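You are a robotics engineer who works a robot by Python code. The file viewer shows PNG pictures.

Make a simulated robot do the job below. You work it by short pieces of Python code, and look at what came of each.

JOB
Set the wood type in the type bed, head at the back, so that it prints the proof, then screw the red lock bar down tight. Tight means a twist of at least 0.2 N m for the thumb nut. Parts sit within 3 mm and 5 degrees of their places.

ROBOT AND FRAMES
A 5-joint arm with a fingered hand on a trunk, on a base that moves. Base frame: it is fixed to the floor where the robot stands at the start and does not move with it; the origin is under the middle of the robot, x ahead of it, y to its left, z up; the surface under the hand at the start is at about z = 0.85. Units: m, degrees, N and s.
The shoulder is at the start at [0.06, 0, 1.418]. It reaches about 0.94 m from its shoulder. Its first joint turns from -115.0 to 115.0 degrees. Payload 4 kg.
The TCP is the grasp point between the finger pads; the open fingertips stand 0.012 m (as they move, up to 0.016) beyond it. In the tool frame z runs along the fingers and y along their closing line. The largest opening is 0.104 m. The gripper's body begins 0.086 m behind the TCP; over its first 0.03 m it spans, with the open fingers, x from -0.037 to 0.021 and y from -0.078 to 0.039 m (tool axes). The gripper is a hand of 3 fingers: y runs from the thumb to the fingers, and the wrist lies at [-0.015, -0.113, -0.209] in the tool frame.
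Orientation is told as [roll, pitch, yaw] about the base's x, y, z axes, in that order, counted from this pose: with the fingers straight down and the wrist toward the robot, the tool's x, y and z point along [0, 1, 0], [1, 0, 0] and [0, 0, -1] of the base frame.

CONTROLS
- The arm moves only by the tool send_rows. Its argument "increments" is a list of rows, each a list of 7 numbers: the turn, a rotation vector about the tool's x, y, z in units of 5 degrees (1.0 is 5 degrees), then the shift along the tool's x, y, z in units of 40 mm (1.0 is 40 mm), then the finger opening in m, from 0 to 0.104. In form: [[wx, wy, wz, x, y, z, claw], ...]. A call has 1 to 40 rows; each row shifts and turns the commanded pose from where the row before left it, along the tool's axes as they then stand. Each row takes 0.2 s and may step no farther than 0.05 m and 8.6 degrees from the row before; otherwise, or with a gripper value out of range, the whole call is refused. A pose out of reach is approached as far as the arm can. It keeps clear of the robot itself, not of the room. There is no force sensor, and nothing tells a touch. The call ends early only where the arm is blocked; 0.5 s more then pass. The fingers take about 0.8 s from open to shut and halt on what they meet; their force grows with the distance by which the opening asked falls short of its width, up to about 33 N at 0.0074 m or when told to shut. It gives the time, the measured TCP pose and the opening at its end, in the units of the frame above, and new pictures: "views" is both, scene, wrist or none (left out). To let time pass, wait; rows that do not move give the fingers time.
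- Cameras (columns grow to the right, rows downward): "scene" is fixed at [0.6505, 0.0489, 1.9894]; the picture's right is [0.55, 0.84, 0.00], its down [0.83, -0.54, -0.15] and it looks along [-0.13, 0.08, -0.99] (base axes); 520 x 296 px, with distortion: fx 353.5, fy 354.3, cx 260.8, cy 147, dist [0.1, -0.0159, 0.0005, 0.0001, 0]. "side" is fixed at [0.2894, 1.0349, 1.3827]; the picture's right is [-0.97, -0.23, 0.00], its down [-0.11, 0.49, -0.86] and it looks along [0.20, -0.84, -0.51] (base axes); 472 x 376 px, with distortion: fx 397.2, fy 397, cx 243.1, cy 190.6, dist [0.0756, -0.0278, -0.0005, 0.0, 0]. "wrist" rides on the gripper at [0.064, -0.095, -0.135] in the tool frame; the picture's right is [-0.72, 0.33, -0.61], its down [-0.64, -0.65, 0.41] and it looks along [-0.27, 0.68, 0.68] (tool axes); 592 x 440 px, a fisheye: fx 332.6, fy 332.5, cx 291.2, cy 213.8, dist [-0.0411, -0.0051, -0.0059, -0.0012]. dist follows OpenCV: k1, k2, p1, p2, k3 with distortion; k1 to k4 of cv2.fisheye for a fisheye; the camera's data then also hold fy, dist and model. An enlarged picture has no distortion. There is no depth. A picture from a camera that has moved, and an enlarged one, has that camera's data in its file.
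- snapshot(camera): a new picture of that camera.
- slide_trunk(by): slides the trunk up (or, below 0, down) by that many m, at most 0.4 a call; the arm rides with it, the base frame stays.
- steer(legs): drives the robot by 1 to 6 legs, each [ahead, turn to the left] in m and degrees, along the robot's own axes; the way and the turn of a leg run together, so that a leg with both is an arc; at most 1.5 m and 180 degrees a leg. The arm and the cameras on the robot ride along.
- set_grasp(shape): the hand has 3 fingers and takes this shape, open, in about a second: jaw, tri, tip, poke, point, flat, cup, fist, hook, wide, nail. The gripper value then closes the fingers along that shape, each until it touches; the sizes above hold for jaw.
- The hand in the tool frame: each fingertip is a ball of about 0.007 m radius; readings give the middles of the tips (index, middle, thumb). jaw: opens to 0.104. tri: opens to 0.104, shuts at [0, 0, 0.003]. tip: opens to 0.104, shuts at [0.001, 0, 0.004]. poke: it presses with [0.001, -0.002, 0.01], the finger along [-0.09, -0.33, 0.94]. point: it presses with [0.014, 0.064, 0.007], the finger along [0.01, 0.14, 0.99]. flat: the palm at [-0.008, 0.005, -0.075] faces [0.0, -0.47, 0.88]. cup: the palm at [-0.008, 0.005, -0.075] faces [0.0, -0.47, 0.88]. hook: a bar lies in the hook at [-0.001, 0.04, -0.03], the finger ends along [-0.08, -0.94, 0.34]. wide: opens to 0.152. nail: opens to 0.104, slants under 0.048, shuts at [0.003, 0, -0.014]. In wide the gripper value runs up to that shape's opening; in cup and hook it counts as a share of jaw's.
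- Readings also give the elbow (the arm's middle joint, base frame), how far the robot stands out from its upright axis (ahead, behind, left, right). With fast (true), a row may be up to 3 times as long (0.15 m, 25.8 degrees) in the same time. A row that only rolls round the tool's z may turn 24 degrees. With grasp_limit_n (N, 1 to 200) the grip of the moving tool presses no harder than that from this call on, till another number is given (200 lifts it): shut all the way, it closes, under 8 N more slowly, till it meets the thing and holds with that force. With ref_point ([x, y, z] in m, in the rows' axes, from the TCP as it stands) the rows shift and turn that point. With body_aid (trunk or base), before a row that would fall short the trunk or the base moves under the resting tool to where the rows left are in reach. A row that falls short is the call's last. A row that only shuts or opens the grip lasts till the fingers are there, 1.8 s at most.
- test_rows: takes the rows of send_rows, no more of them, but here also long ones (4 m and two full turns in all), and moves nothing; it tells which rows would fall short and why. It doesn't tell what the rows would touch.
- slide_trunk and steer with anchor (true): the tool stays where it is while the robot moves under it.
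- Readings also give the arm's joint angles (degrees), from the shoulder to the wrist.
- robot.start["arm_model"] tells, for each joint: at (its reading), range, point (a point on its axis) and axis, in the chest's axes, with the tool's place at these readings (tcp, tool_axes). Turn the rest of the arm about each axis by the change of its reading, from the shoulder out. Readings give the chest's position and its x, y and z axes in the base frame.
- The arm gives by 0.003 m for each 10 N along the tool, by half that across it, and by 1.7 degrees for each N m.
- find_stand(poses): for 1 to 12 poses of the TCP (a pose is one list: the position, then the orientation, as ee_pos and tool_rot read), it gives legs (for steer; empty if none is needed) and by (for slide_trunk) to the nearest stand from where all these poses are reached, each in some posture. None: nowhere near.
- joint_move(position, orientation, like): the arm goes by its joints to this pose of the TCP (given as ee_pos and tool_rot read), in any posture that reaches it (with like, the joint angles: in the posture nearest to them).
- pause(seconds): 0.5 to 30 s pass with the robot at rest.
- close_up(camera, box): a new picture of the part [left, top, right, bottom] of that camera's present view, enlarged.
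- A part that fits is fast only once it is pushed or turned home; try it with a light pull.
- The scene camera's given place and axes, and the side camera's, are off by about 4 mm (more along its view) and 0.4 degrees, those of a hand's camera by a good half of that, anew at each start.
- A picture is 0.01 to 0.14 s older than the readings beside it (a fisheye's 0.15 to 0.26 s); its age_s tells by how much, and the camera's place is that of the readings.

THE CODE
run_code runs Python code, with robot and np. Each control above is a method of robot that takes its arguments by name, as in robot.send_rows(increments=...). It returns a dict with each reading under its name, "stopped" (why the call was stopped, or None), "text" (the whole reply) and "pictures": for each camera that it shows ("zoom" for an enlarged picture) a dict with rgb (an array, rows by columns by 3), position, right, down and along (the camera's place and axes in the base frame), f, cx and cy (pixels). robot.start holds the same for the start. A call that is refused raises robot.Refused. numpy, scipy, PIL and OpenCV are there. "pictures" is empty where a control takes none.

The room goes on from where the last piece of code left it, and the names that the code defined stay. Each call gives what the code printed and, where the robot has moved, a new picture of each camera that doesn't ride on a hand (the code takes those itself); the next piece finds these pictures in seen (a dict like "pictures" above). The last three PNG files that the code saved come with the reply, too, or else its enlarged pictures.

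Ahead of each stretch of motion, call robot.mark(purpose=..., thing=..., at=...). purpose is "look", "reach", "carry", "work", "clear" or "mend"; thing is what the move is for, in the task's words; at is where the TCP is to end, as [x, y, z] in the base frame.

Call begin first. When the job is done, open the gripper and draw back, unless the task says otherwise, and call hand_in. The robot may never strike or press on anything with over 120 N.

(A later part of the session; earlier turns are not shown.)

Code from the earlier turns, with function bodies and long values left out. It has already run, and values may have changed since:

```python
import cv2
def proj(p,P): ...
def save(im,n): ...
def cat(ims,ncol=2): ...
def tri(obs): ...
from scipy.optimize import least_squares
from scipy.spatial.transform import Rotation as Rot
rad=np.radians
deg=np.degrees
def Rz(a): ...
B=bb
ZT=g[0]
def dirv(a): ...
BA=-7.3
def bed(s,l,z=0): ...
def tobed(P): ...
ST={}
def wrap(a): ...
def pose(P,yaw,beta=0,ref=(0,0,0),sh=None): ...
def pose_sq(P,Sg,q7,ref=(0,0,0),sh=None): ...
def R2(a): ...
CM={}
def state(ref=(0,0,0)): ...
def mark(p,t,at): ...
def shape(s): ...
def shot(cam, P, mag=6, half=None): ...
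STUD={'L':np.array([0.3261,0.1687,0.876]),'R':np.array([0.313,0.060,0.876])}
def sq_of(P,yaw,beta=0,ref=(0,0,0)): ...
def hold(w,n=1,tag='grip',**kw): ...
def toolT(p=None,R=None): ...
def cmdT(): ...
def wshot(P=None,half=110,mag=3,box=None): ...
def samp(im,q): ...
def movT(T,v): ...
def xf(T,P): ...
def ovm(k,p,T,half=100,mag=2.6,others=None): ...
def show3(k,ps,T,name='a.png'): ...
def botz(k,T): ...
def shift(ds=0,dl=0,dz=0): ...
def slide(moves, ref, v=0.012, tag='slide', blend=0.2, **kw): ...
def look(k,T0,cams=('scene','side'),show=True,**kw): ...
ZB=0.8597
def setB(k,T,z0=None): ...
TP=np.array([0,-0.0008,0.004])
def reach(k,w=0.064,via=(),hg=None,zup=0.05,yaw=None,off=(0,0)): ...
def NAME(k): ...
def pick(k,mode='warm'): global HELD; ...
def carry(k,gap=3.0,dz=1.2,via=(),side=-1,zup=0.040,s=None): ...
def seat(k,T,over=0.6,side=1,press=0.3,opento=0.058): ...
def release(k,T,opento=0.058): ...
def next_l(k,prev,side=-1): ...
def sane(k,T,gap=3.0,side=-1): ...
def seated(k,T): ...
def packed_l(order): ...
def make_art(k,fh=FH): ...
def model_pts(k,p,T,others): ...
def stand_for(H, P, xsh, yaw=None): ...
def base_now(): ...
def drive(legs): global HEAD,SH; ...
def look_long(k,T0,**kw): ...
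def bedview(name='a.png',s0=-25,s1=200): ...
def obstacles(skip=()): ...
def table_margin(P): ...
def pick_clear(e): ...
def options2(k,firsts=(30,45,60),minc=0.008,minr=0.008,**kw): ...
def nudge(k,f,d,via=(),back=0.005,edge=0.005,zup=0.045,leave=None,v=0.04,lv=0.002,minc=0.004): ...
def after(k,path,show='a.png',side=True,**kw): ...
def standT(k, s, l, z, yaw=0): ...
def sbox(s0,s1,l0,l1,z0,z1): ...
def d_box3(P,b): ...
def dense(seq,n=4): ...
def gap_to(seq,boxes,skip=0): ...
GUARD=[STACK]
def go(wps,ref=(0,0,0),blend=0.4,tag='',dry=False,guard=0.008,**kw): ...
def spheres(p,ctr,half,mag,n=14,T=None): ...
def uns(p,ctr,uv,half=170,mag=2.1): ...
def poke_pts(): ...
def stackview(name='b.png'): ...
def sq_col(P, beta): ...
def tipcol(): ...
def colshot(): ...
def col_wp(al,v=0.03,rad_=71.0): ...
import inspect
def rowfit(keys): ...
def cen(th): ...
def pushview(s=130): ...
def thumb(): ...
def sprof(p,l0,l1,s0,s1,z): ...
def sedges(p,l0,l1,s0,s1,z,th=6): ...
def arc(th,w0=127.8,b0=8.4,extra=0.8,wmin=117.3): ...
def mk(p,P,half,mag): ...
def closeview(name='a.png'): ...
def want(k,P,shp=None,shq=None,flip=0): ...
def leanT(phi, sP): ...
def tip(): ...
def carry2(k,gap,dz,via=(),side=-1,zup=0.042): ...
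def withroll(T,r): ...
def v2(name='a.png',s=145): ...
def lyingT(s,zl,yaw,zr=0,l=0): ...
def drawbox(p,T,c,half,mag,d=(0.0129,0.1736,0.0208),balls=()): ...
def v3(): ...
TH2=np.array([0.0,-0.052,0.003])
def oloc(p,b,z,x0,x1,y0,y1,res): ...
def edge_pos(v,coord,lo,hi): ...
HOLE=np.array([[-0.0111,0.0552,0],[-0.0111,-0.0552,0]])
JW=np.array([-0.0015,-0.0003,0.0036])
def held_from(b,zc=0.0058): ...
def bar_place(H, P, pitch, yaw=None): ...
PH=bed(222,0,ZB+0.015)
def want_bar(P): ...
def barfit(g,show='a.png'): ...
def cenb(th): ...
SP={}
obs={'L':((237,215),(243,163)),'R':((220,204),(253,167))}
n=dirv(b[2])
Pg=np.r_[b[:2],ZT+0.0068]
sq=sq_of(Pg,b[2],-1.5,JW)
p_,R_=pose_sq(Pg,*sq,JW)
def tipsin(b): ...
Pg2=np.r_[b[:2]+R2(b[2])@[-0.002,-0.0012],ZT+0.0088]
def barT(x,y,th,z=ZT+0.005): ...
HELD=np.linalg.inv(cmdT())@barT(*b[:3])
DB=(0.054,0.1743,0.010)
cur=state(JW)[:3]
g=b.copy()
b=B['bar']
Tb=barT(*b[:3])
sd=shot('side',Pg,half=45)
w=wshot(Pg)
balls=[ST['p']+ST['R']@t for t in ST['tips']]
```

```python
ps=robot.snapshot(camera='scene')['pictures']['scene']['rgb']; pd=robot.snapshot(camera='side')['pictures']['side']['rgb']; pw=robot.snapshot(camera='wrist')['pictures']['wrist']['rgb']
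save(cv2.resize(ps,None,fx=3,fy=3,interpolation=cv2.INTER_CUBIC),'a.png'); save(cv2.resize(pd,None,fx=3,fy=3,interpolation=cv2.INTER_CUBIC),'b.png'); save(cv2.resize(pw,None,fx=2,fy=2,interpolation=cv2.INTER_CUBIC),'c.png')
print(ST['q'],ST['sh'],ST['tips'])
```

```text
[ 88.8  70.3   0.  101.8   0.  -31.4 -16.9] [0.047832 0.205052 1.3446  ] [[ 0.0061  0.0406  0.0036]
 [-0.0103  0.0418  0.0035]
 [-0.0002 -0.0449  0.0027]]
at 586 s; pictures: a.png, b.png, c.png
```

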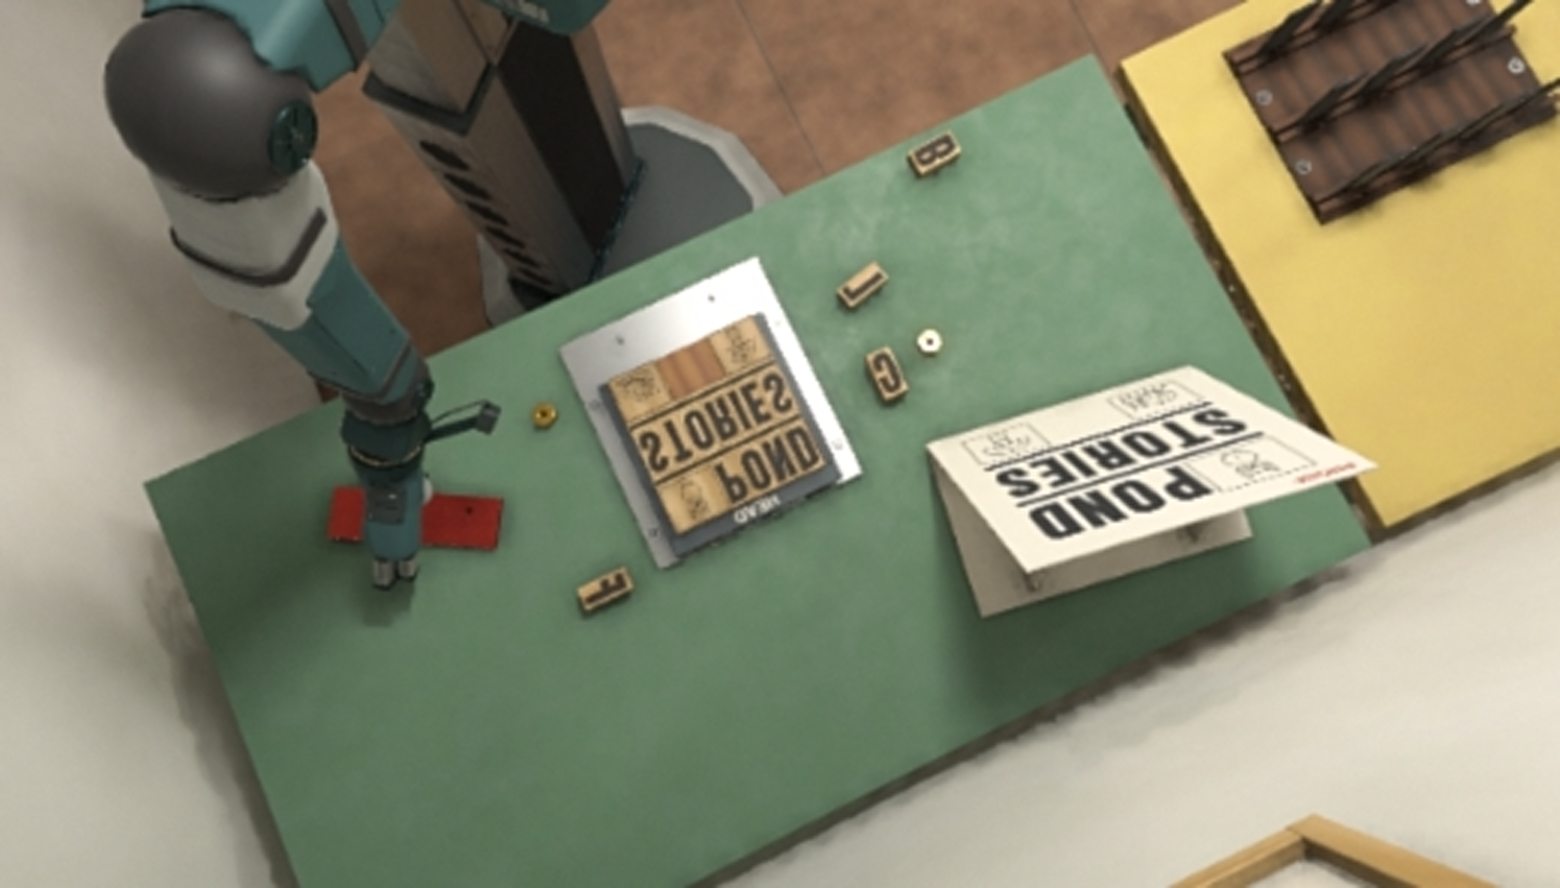

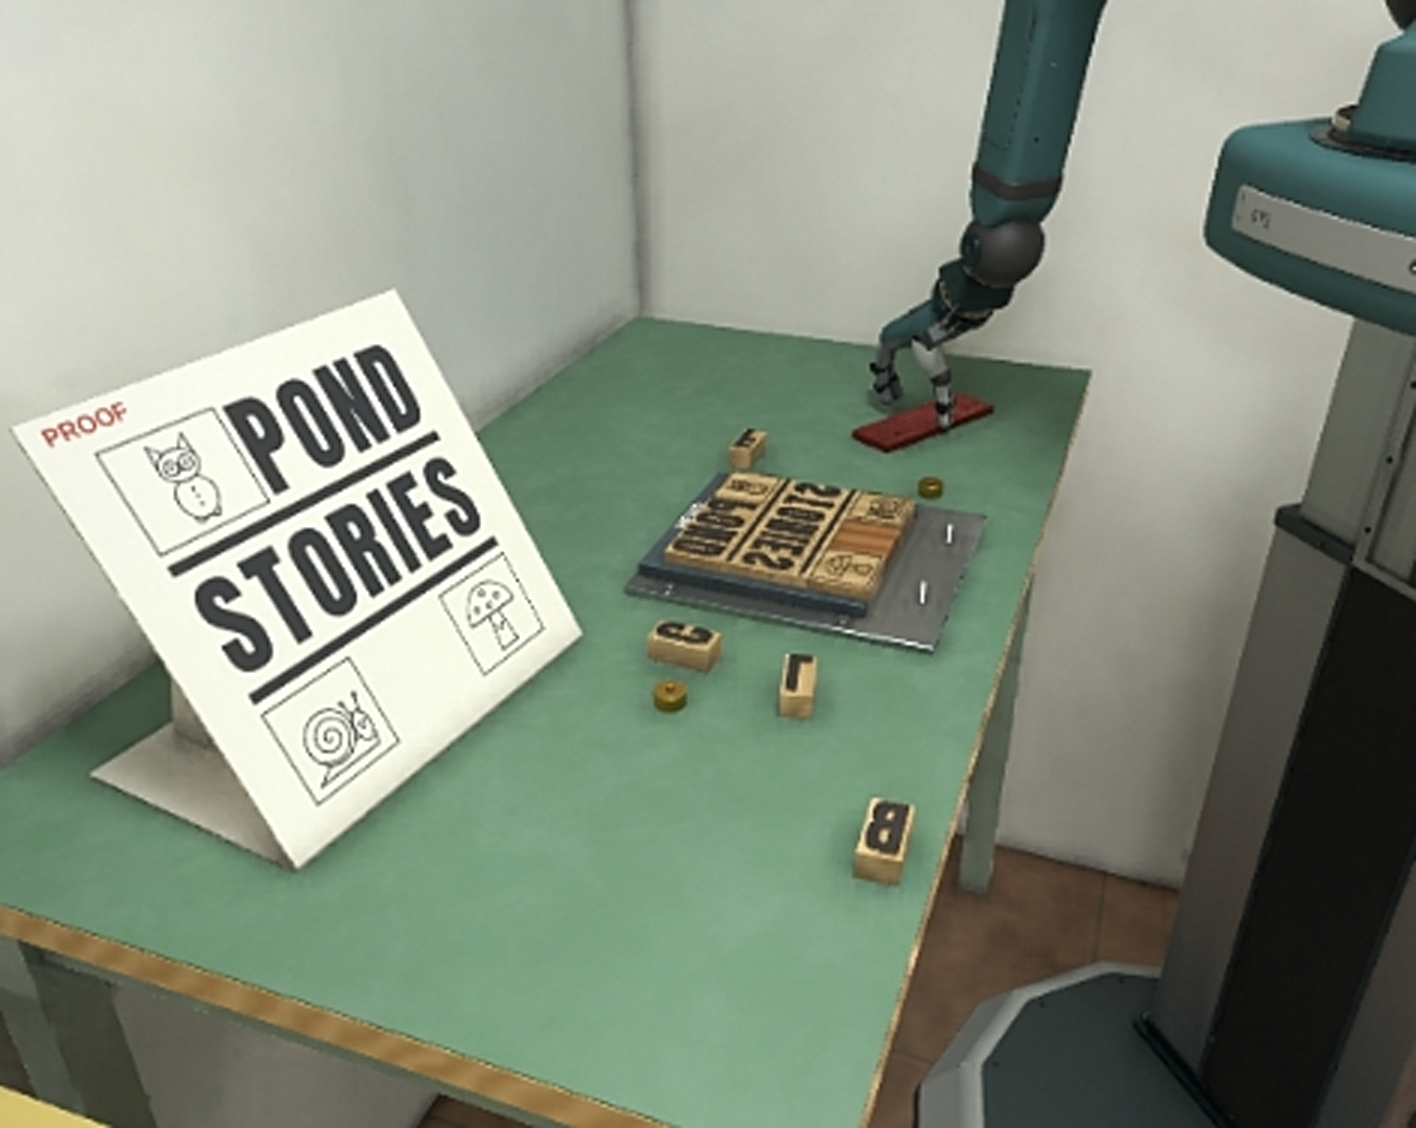

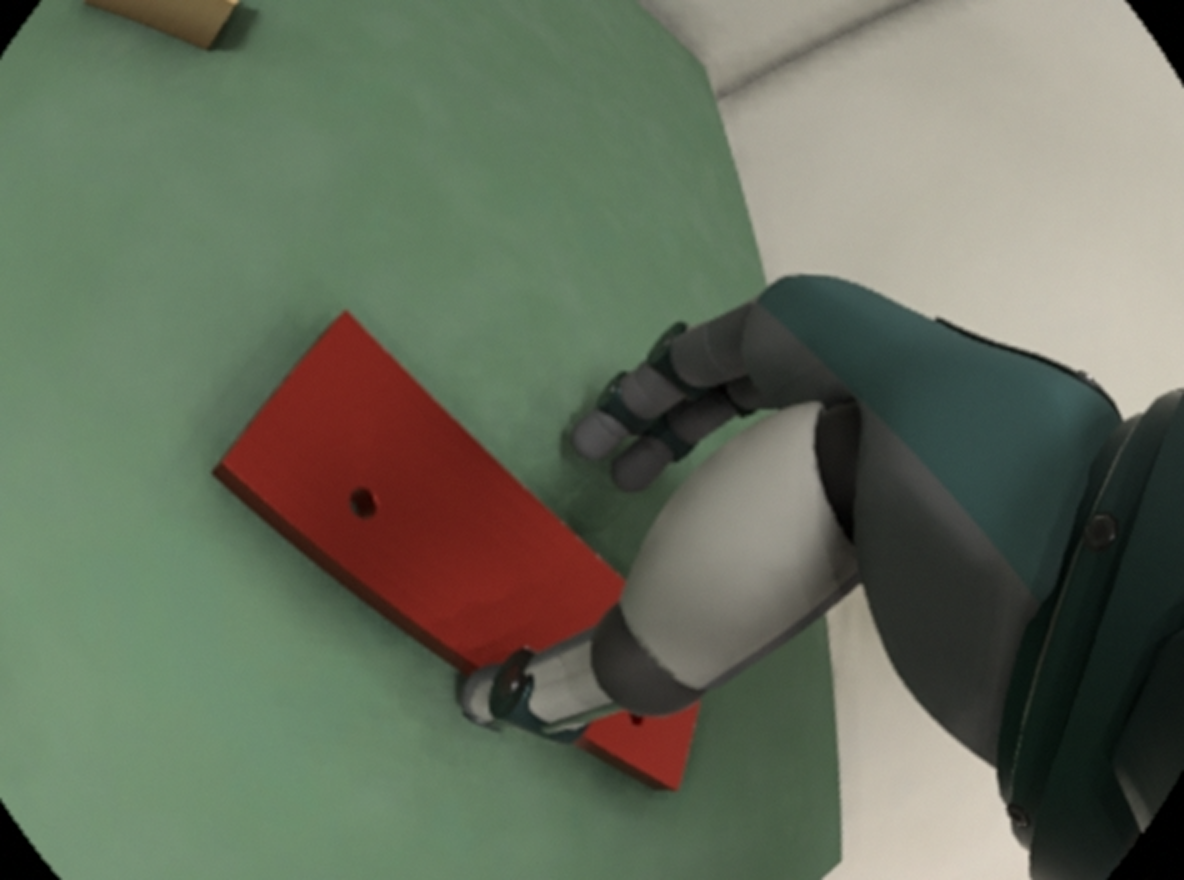

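```python
B['bar']=barfit(B['bar'],'b.png'); b=B['bar']
pw=wshot(box=(60,120,420,440)); T=barT(*b[:3])
balls=[CM['p']+CM['R']@t for t in ST['tips']]
im=drawbox(pw,T,np.r_[b[:2],ZT+0.005],480,1.4,d=DB,balls=balls); save(im,'a.png')
print(tipsin(b), ST['p'],CM['p'])
```

```text
bar [  0.3551  -0.2248 -37.4269] n 78 res 0.11 [ 0.1  -0.09 -0.   -0.11]
[[52.7, 6.7, 17.3], [52.9, -9.5, 20.5], [-33.1, 5.5, 17.7]] [ 0.3666 -0.229   0.8728] [ 0.3633268  -0.22875762  0.87565145]
at 586 s; pictures: b.png, a.png
```

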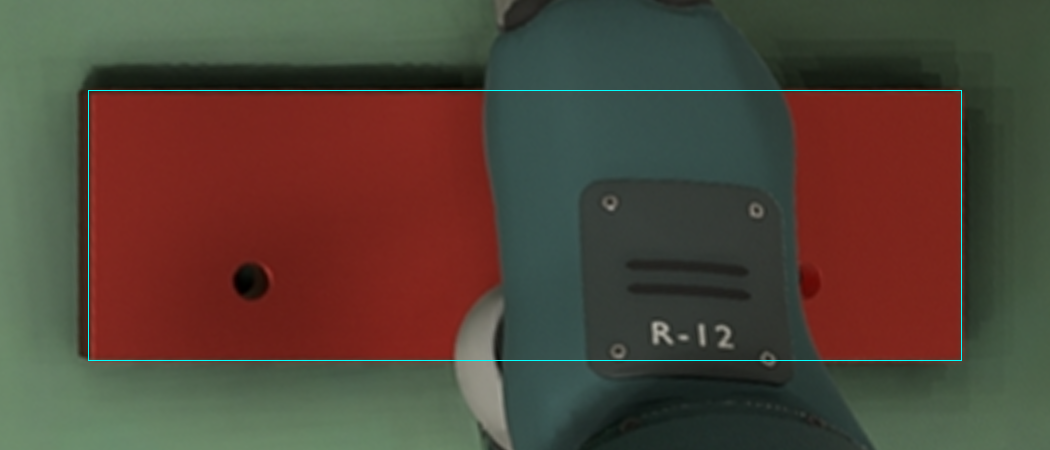

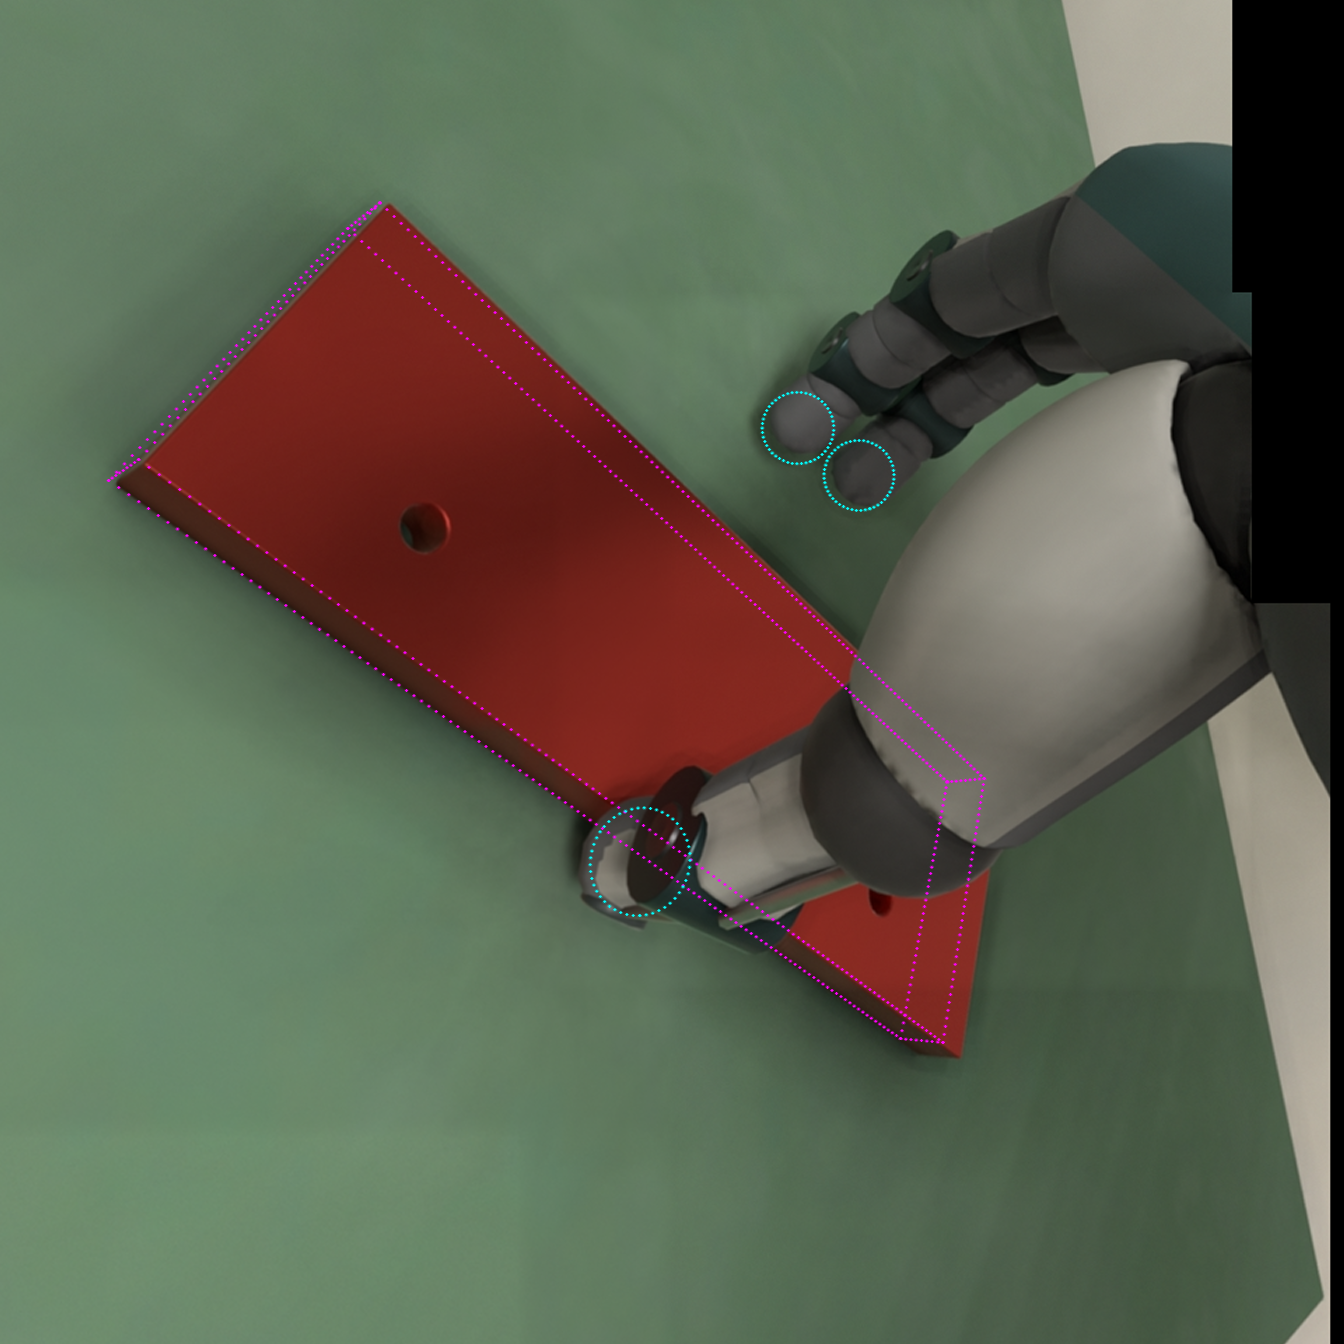

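```python
from scipy.ndimage import map_coordinates, gaussian_filter1d
def redness(p):
    im=cv2.GaussianBlur(p['rgb'].astype(np.float32),(0,0),0.8); return (im[...,0]-im[...,1])/(im[...,0]+im[...,1]+10)
def silh(p,T,d=DB,step=0.003):
    # silhouette edges of a box: points, in the box's frame, with their edge direction
    c=xf(np.linalg.inv(T),p['position'][None])[0]; h=np.array(d)/2; out=[]
    for ax in range(3):
        a,b_=[i for i in range(3) if i!=ax]
        for sa in(-1,1):
            for sb in(-1,1):
                if (c[a]*sa>h[a])!=(c[b_]*sb>h[b_]):
                    for t in np.arange(-h[ax]+0.002,h[ax]-0.0019,step):
                        q=np.zeros(3); q[ax]=t; q[a]=sa*h[a]; q[b_]=sb*h[b_]; e=np.zeros(3); e[ax]=0.001; out.append((q,e))
    return np.array([o[0] for o in out]),np.array([o[1] for o in out])
def edgeobs(p,T,R_=12,red=None,lo=0.2,d=DB):
    red=redness(p) if red is None else red; Q,E=silh(p,T,d); u=proj(p,xf(T,Q)); t=proj(p,xf(T,Q+E))-u; t/=np.linalg.norm(t,axis=1)[:,None]; n=np.c_[-t[:,1],t[:,0]]
    n*=np.sign(((u-proj(p,T[:3,3]))*n).sum(1))[:,None]; ks=np.arange(-R_,R_+.01,0.25); obs=[]; rgb=p['rgb'].astype(np.float32); H,W=red.shape
    for q,u0,n0 in zip(Q,u,n):
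        pts=u0+ks[:,None]*n0
        if pts.min()<1 or pts[:,0].max()>W-2 or pts[:,1].max()>H-2: continue
        v=map_coordinates(red,[pts[:,1],pts[:,0]],order=1)
        if v[:4].mean()<lo or v[-4:].mean()>0.08: continue
        G=map_coordinates(rgb[...,1]-0.6*rgb[...,0],[pts[:,1],pts[:,0]],order=1); g=gaussian_filter1d(G,4,order=1); mid=(v[:4].mean()+v[-4:].mean())/2
        k0=np.argmin(np.abs(v-mid)); win=np.abs(np.arange(len(ks))-k0)<=10; k=np.argmax(np.where(win,g,-1e9))
        obs.append(np.r_[q,pts[k],n0])
    return np.array(obs)
def dT(T,x):
    D=np.eye(4); D[:3,:3]=Rot.from_rotvec(rad(np.array(x[3:6]))).as_matrix(); D[:3,3]=np.array(x[:3])/1000; return T@D
def boxfit(ps,T,prior=(5,5,5,2,2,2),Rs=(25,10,5),wts=None,verbose=True):
    x=np.zeros(6); reds=[redness(p) for p in ps]; wts=wts or [1]*len(ps)
    for R_ in Rs:
        O=[edgeobs(p,dT(T,x),R_,r) for p,r in zip(ps,reds)]
        def f(x,pr=True):
            r=[w*((proj(p,xf(dT(T,x),o[:,:3]))-o[:,3:5])*o[:,5:7]).sum(1) for p,o,w in zip(ps,O,wts) if len(o)]
            return np.concatenate(r+([x/np.array(prior)*2] if pr else []))
        x=least_squares(f,x,loss='soft_l1',f_scale=0.7).x
    if verbose: print('fit dx',x.round(2),'n',[len(o) for o in O],'res px',np.median(np.abs(f(x,False))).round(2))
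    return dT(T,x)
T2=boxfit([pw],T,prior=(5,5,5,0.5,0.5,0.5))
im=drawbox(pw,T2,np.r_[b[:2],ZT+0.005],480,1.4,d=DB,balls=balls); save(im,'a.png')
print('tips in the bar frame (z over table):',[(xf(np.linalg.inv(T2),q[None])[0]*1000+[0,0,5]).round(1) for q in balls])
print('tips by command',[(xf(np.linalg.inv(T),q[None])[0]*1000+[0,0,5]).round(1) for q in balls])
def held_from(b,zc=0.0075,beta=0,ref=None):
    ref=TP if ref is None else ref; p,R=pose(np.r_[b[:2],ZT+zc],b[2],beta,ref); return np.linalg.inv(toolT(p,R))@barT(*b[:3])
def bar_place(H,P,pitch,yaw=None):
    yaw=BA if yaw is None else yaw; ref=xf(H,np.array([[HOLE[0,0],0,-0.005]]))[0]
    def f(x):
        p,R=pose_sq(P,x[0],x[1],ref); M=R@H[:3,:3]; a=M[:,1]; return [wrap(deg(np.arctan2(-a[0],a[1]))-yaw),deg(np.arcsin(M[2,0]))-pitch]
    x=least_squares(f,[140,-5]).x; p,R=pose_sq(P,x[0],x[1],ref); return ref,x,deg(np.arcsin((R@H[:3,:3])[2,1]))
for be in(-1.5,0,1.5):
    print(be,[ (pi,np.round(bar_place(held_from(b,beta=be),PH,pi)[2],2)) for pi in(0,3,5,8)])
```

```text
fit dx [-1.57 -1.35  3.37 -0.19  0.11 -0.21] n [100] res px 0.1
tips in the bar frame (z over table): [array([51.5,  6.2, 17.2]), array([ 51.7, -10. ,  20.3]), array([-34.2,   5.1,  16.9])]
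tips by command [array([50. ,  4.7, 20.4]), array([ 50.1, -11.4,  23.6]), array([-35.8,   3.9,  20.3])]
-1.5 [(0, np.float64(4.35)), (3, np.float64(3.87)), (5, np.float64(3.54)), (8, np.float64(3.04))]
0 [(0, np.float64(4.14)), (3, np.float64(3.64)), (5, np.float64(3.3)), (8, np.float64(2.79))]
1.5 [(0, np.float64(3.93)), (3, np.float64(3.42)), (5, np.float64(3.07)), (8, np.float64(2.54))]
at 586 s; pictures: a.png
```

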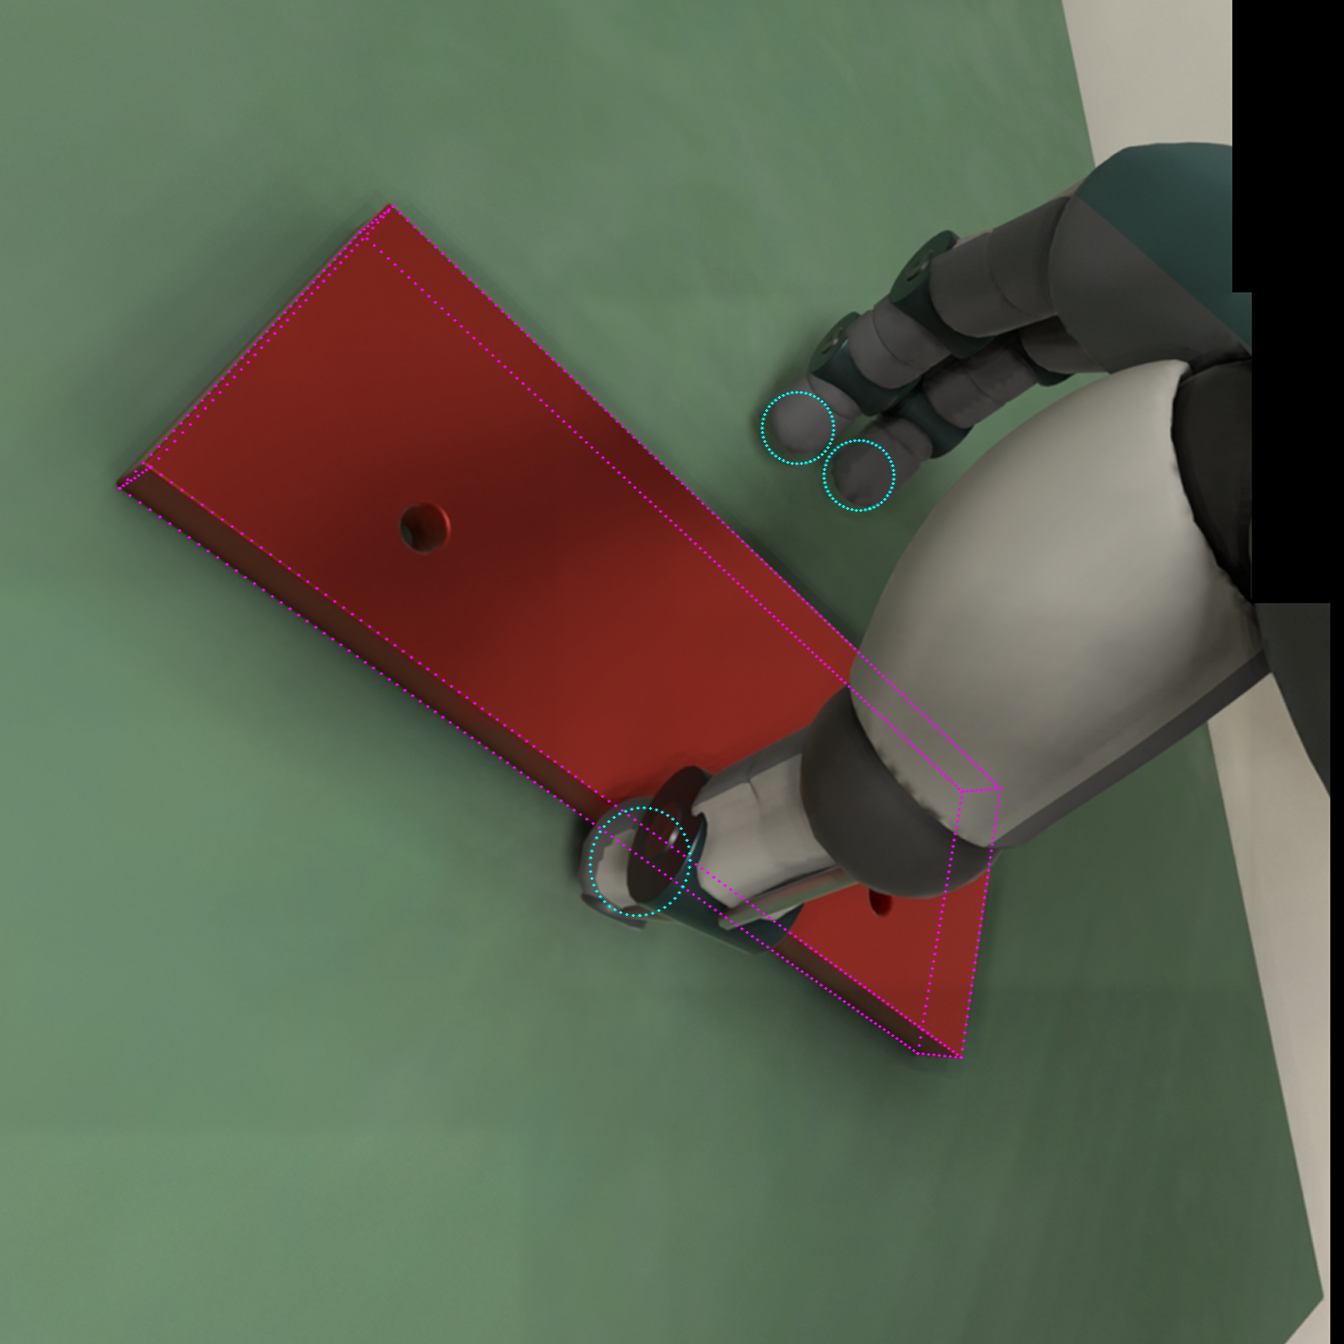

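```python
GUARD.clear() if hasattr(GUARD,'clear') else None
Rb=Rz(b[2]); OFFB=Rb@np.array([1.57,1.35,-3.37])/1000
Pg=np.r_[b[:2],ZT+0.0070]-OFFB; sqg=sq_of(Pg,b[2],0,TP)
mark('mend','red lock bar',Pg)
r=shape('tip'); CM['w']=0.104
go([(Pg+[0,0,0.009],sqg,0.072,0.05),(Pg,sqg,0.072,0.025)],ref=TP,tag='down')
pw=wshot(box=(60,120,420,440)); T2=boxfit([pw],dT(T,[-1.57,-1.35,3.37,0,0,0]),prior=(5,5,5,0.5,0.5,0.5))
balls=[CM['p']+CM['R']@t for t in ST['tips']]
print('tips in the bar frame (z over table):',[(xf(np.linalg.inv(T2),q[None])[0]*1000+[0,0,5]).round(1) for q in balls]); print(tipsin(b),ST['tips'])
im=drawbox(pw,T2,np.r_[b[:2],ZT+0.005],480,1.2,d=DB,balls=balls); save(im,'a.png')
```

```text
tip t 587.0 tcp [ 0.3666 -0.229   0.8728] err mm [ 3.3 -0.2 -2.9] deg [0.4  0.18 0.22] w 0.1027 
[[0.0002, 0.0579, 0.0026], [-0.0095, -0.0038, -0.046], [0.0, -0.0593, 0.0029]]
down t 588.2 tcp [ 0.3573 -0.2253  0.8635] err mm [ 3.1 -0.7 -2.3] deg [0.11 0.17 0.23] w 0.0703 
fit dx [ 0.53  0.49 -2.99 -0.13  0.27 -0.31] n [116] res px 0.05
tips in the bar frame (z over table): [array([42.2,  0.1,  9.3]), array([-4.5,  2.3, 61.9]), array([-42.8,   0.2,  11.3])]
[[44.1, 0.6, 7.0], [-2.2, 2.9, 60.0], [-40.9, 0.7, 9.7]] [[ 0.0006  0.042   0.0048]
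 [-0.0093 -0.0045 -0.0472]
 [ 0.0005 -0.043   0.0023]]
at 588 s; pictures: scene, side, a.png
```

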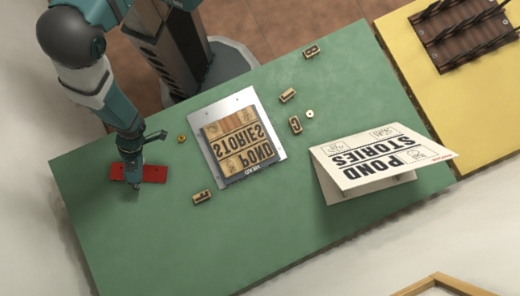

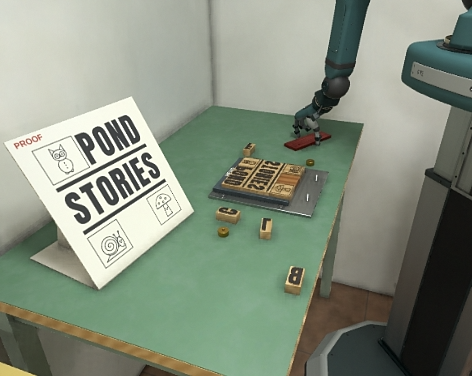

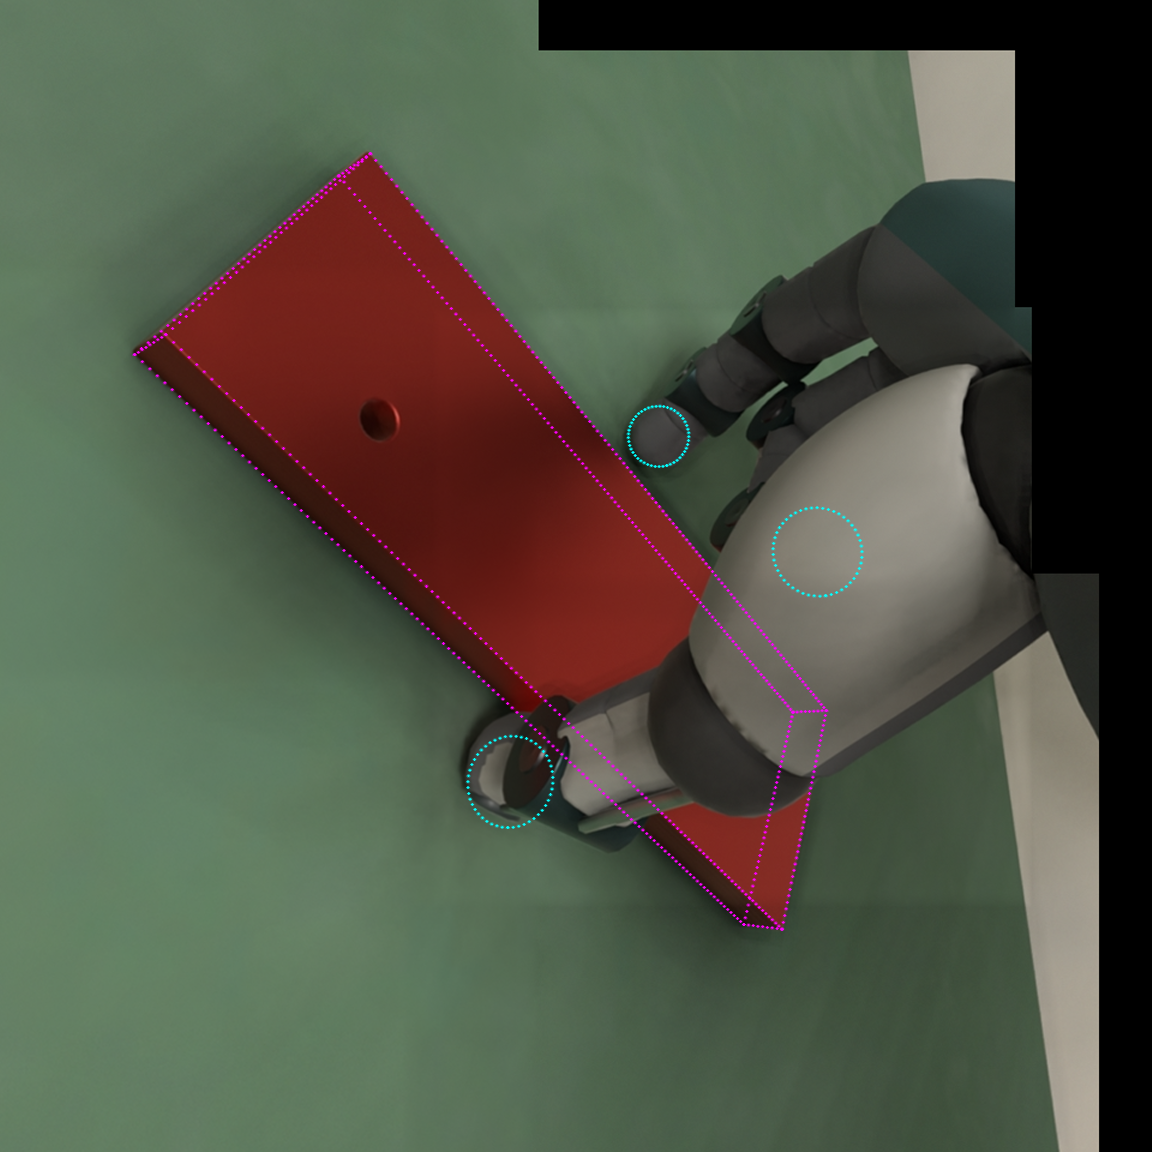

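```python
Pc=np.r_[b[:2],ZT+0.008]
sd=shot('side',Pc,half=30); sc=shot('scene',Pc,half=32)
bw=[xf(T@np.linalg.inv(T2),q[None])[0] for q in balls]
i1=drawbox(sd,T,Pc,130,3.4,d=DB,balls=[bw[0],bw[2]]); i2=drawbox(sc,T,Pc,170,2.6,d=DB,balls=[bw[0],bw[2]])
save(cat([i1,i2],2),'a.png')
for pr in [(5,5,5,0.2,0.2,0.2),(5,5,5,2,2,2)]:
    T3=boxfit([pw],T,prior=pr); print([(xf(np.linalg.inv(T3),q[None])[0]*1000+[0,0,5]).round(1) for q in balls])
im=drawbox(pw,T2,xf(T2,np.array([[0,0.06,0]]))[0],170,3.4,d=DB); im2=drawbox(pw,T2,xf(T2,np.array([[-0.02,-0.06,0]]))[0],120,4.8,d=DB); save(cv2.resize(cat([im,im2],2),None,fx=0.8,fy=0.8),'b.png')
```

```text
fit dx [-1.03 -0.87  0.37 -0.11  0.23 -0.29] n [116] res px 0.06
[array([42.2,  0.1,  9.3]), array([-4.5,  2.3, 61.9]), array([-42.8,   0.2,  11.4])]
fit dx [-1.04 -0.85  0.38 -0.15  0.32 -0.33] n [116] res px 0.04
[array([42.2,  0.1,  9.3]), array([-4.6,  2.2, 61.9]), array([-42.8,   0.1,  11.3])]
at 588 s; pictures: a.png, b.png
```

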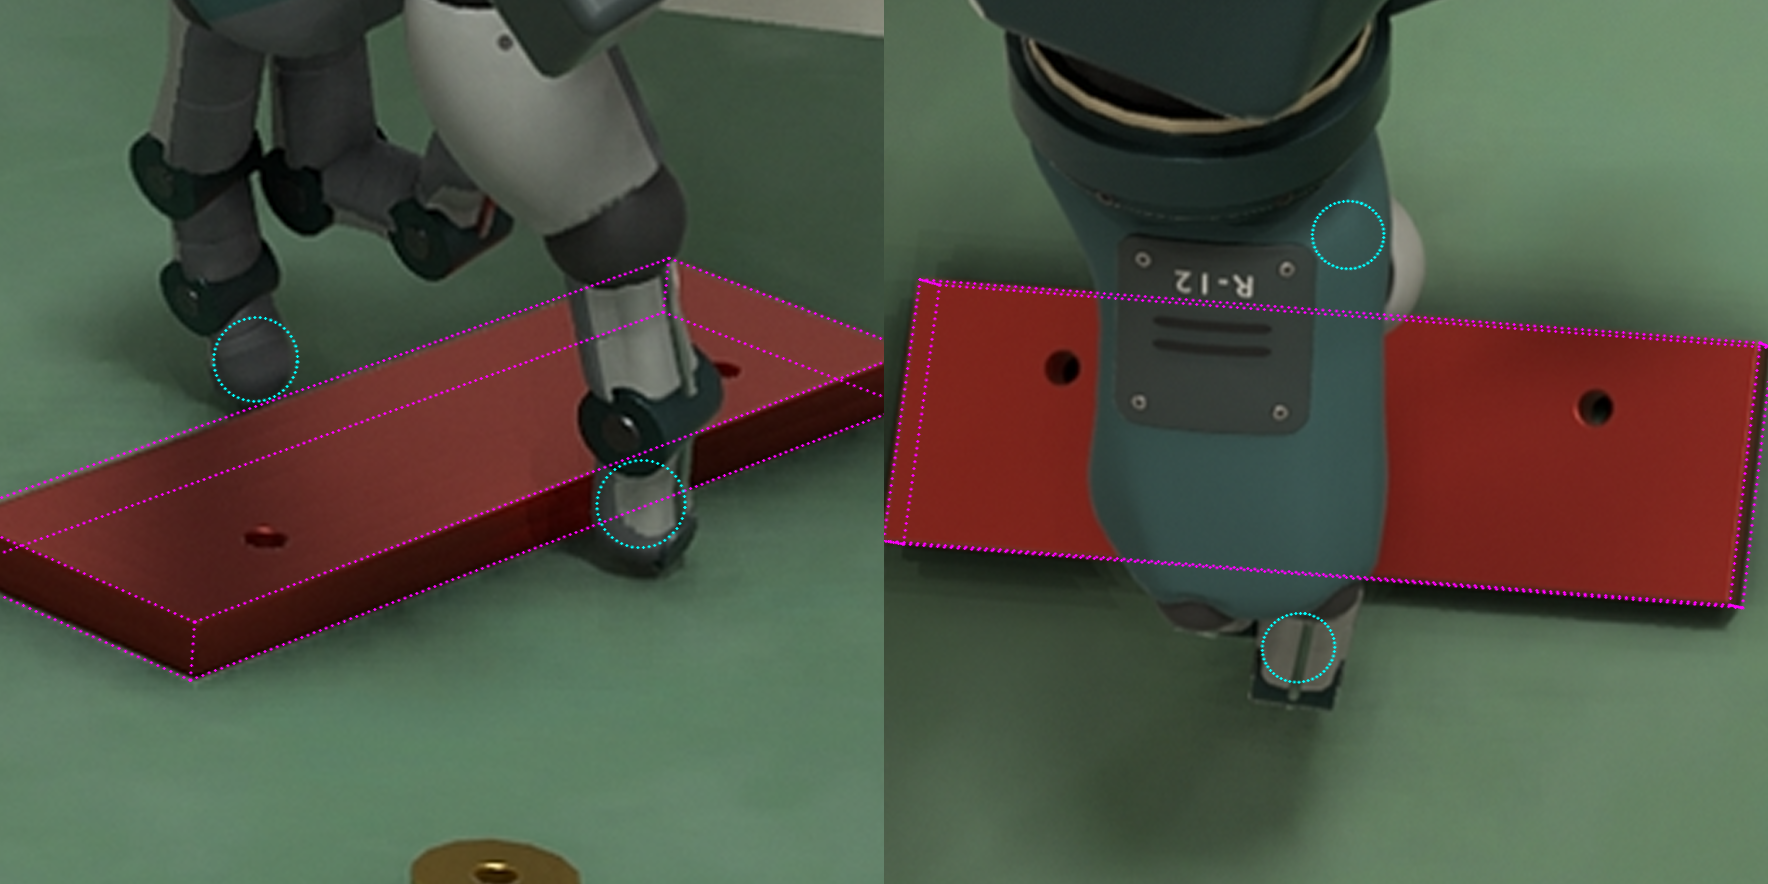

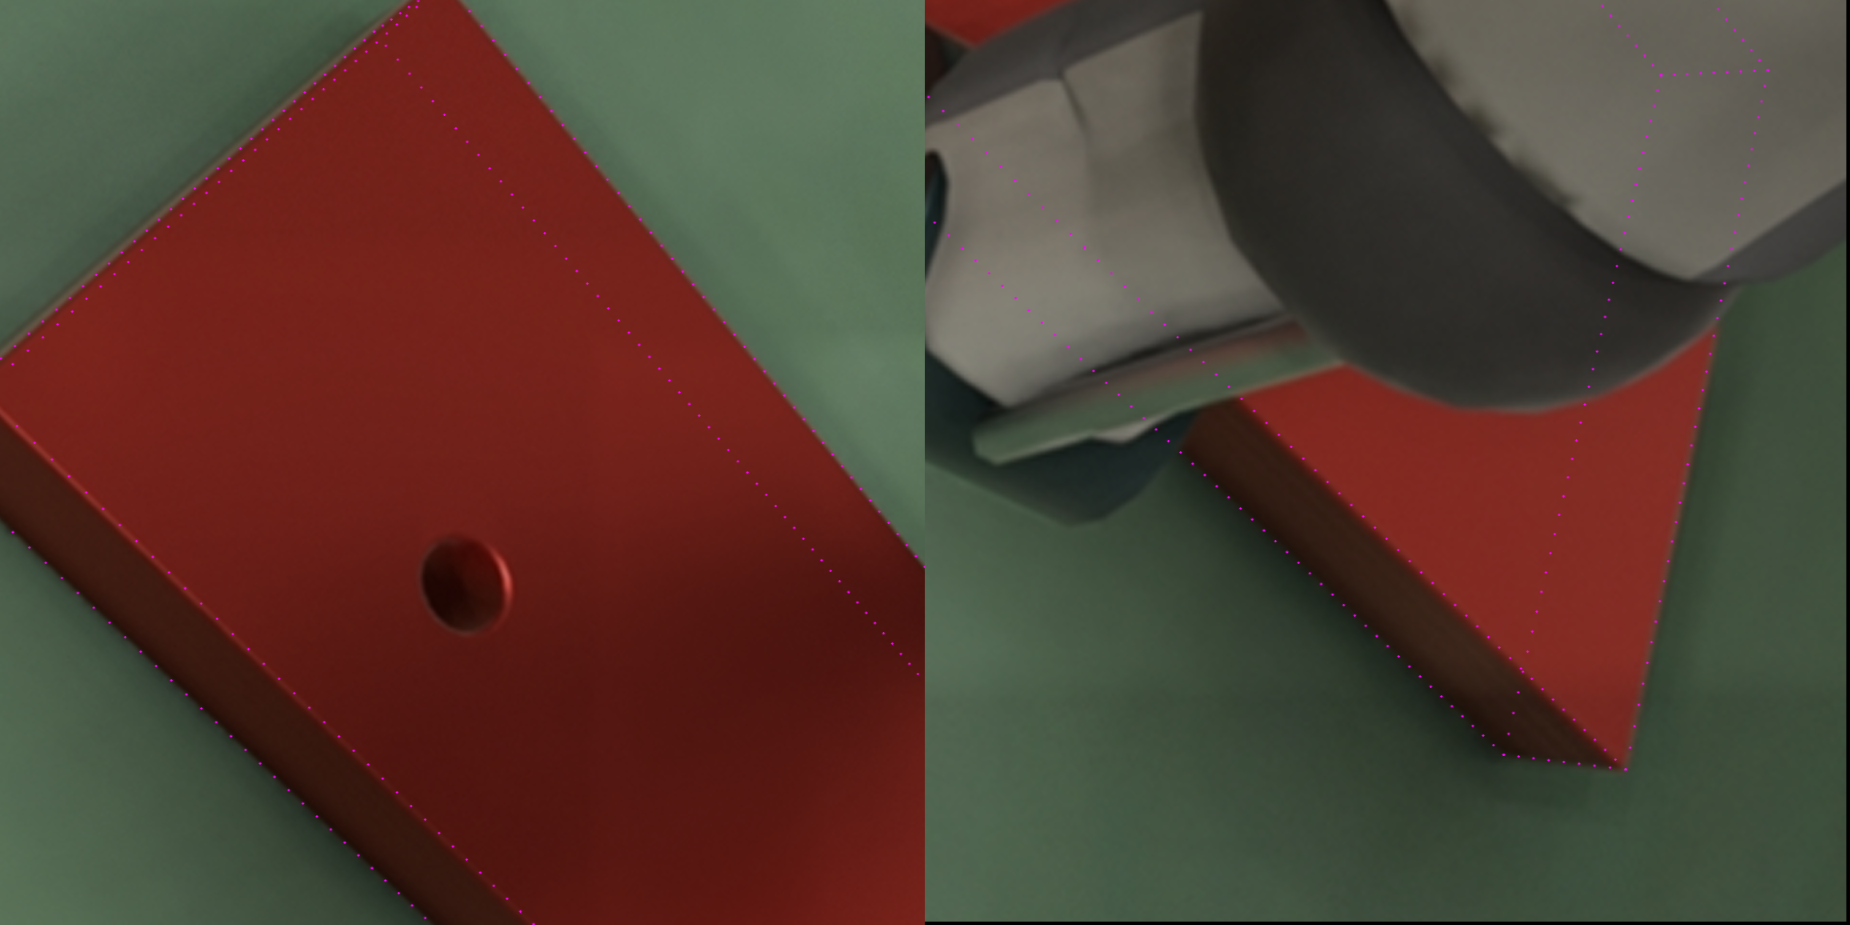

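```python
def gam(im,g=0.6): return (255*(im/255.)**g).astype(np.uint8)
ims=[]
for k in range(4): ims.append(shot('side',Pc,half=30)['rgb'].astype(float))
sd2=dict(sd); sd2['rgb']=gam(np.mean(ims,0))
i1,_=mk(sd2,bw[2],45,10); i2,_=mk(sd2,bw[0],45,10)
save(cat([i1,i2],2),'a.png')
pw2=dict(pw); pw2['rgb']=gam(pw['rgb'].astype(float))
save(cat([drawbox(pw2,T2,balls[2],90,5,d=DB,balls=balls),drawbox(pw2,T2,balls[0],90,5,d=DB,balls=balls)],2),'b.png')
print([robot.snapshot(camera='wrist').get('fingertips') for _ in range(3)])
```

```text
[None, None, None]
at 588 s; pictures: a.png, b.png
```

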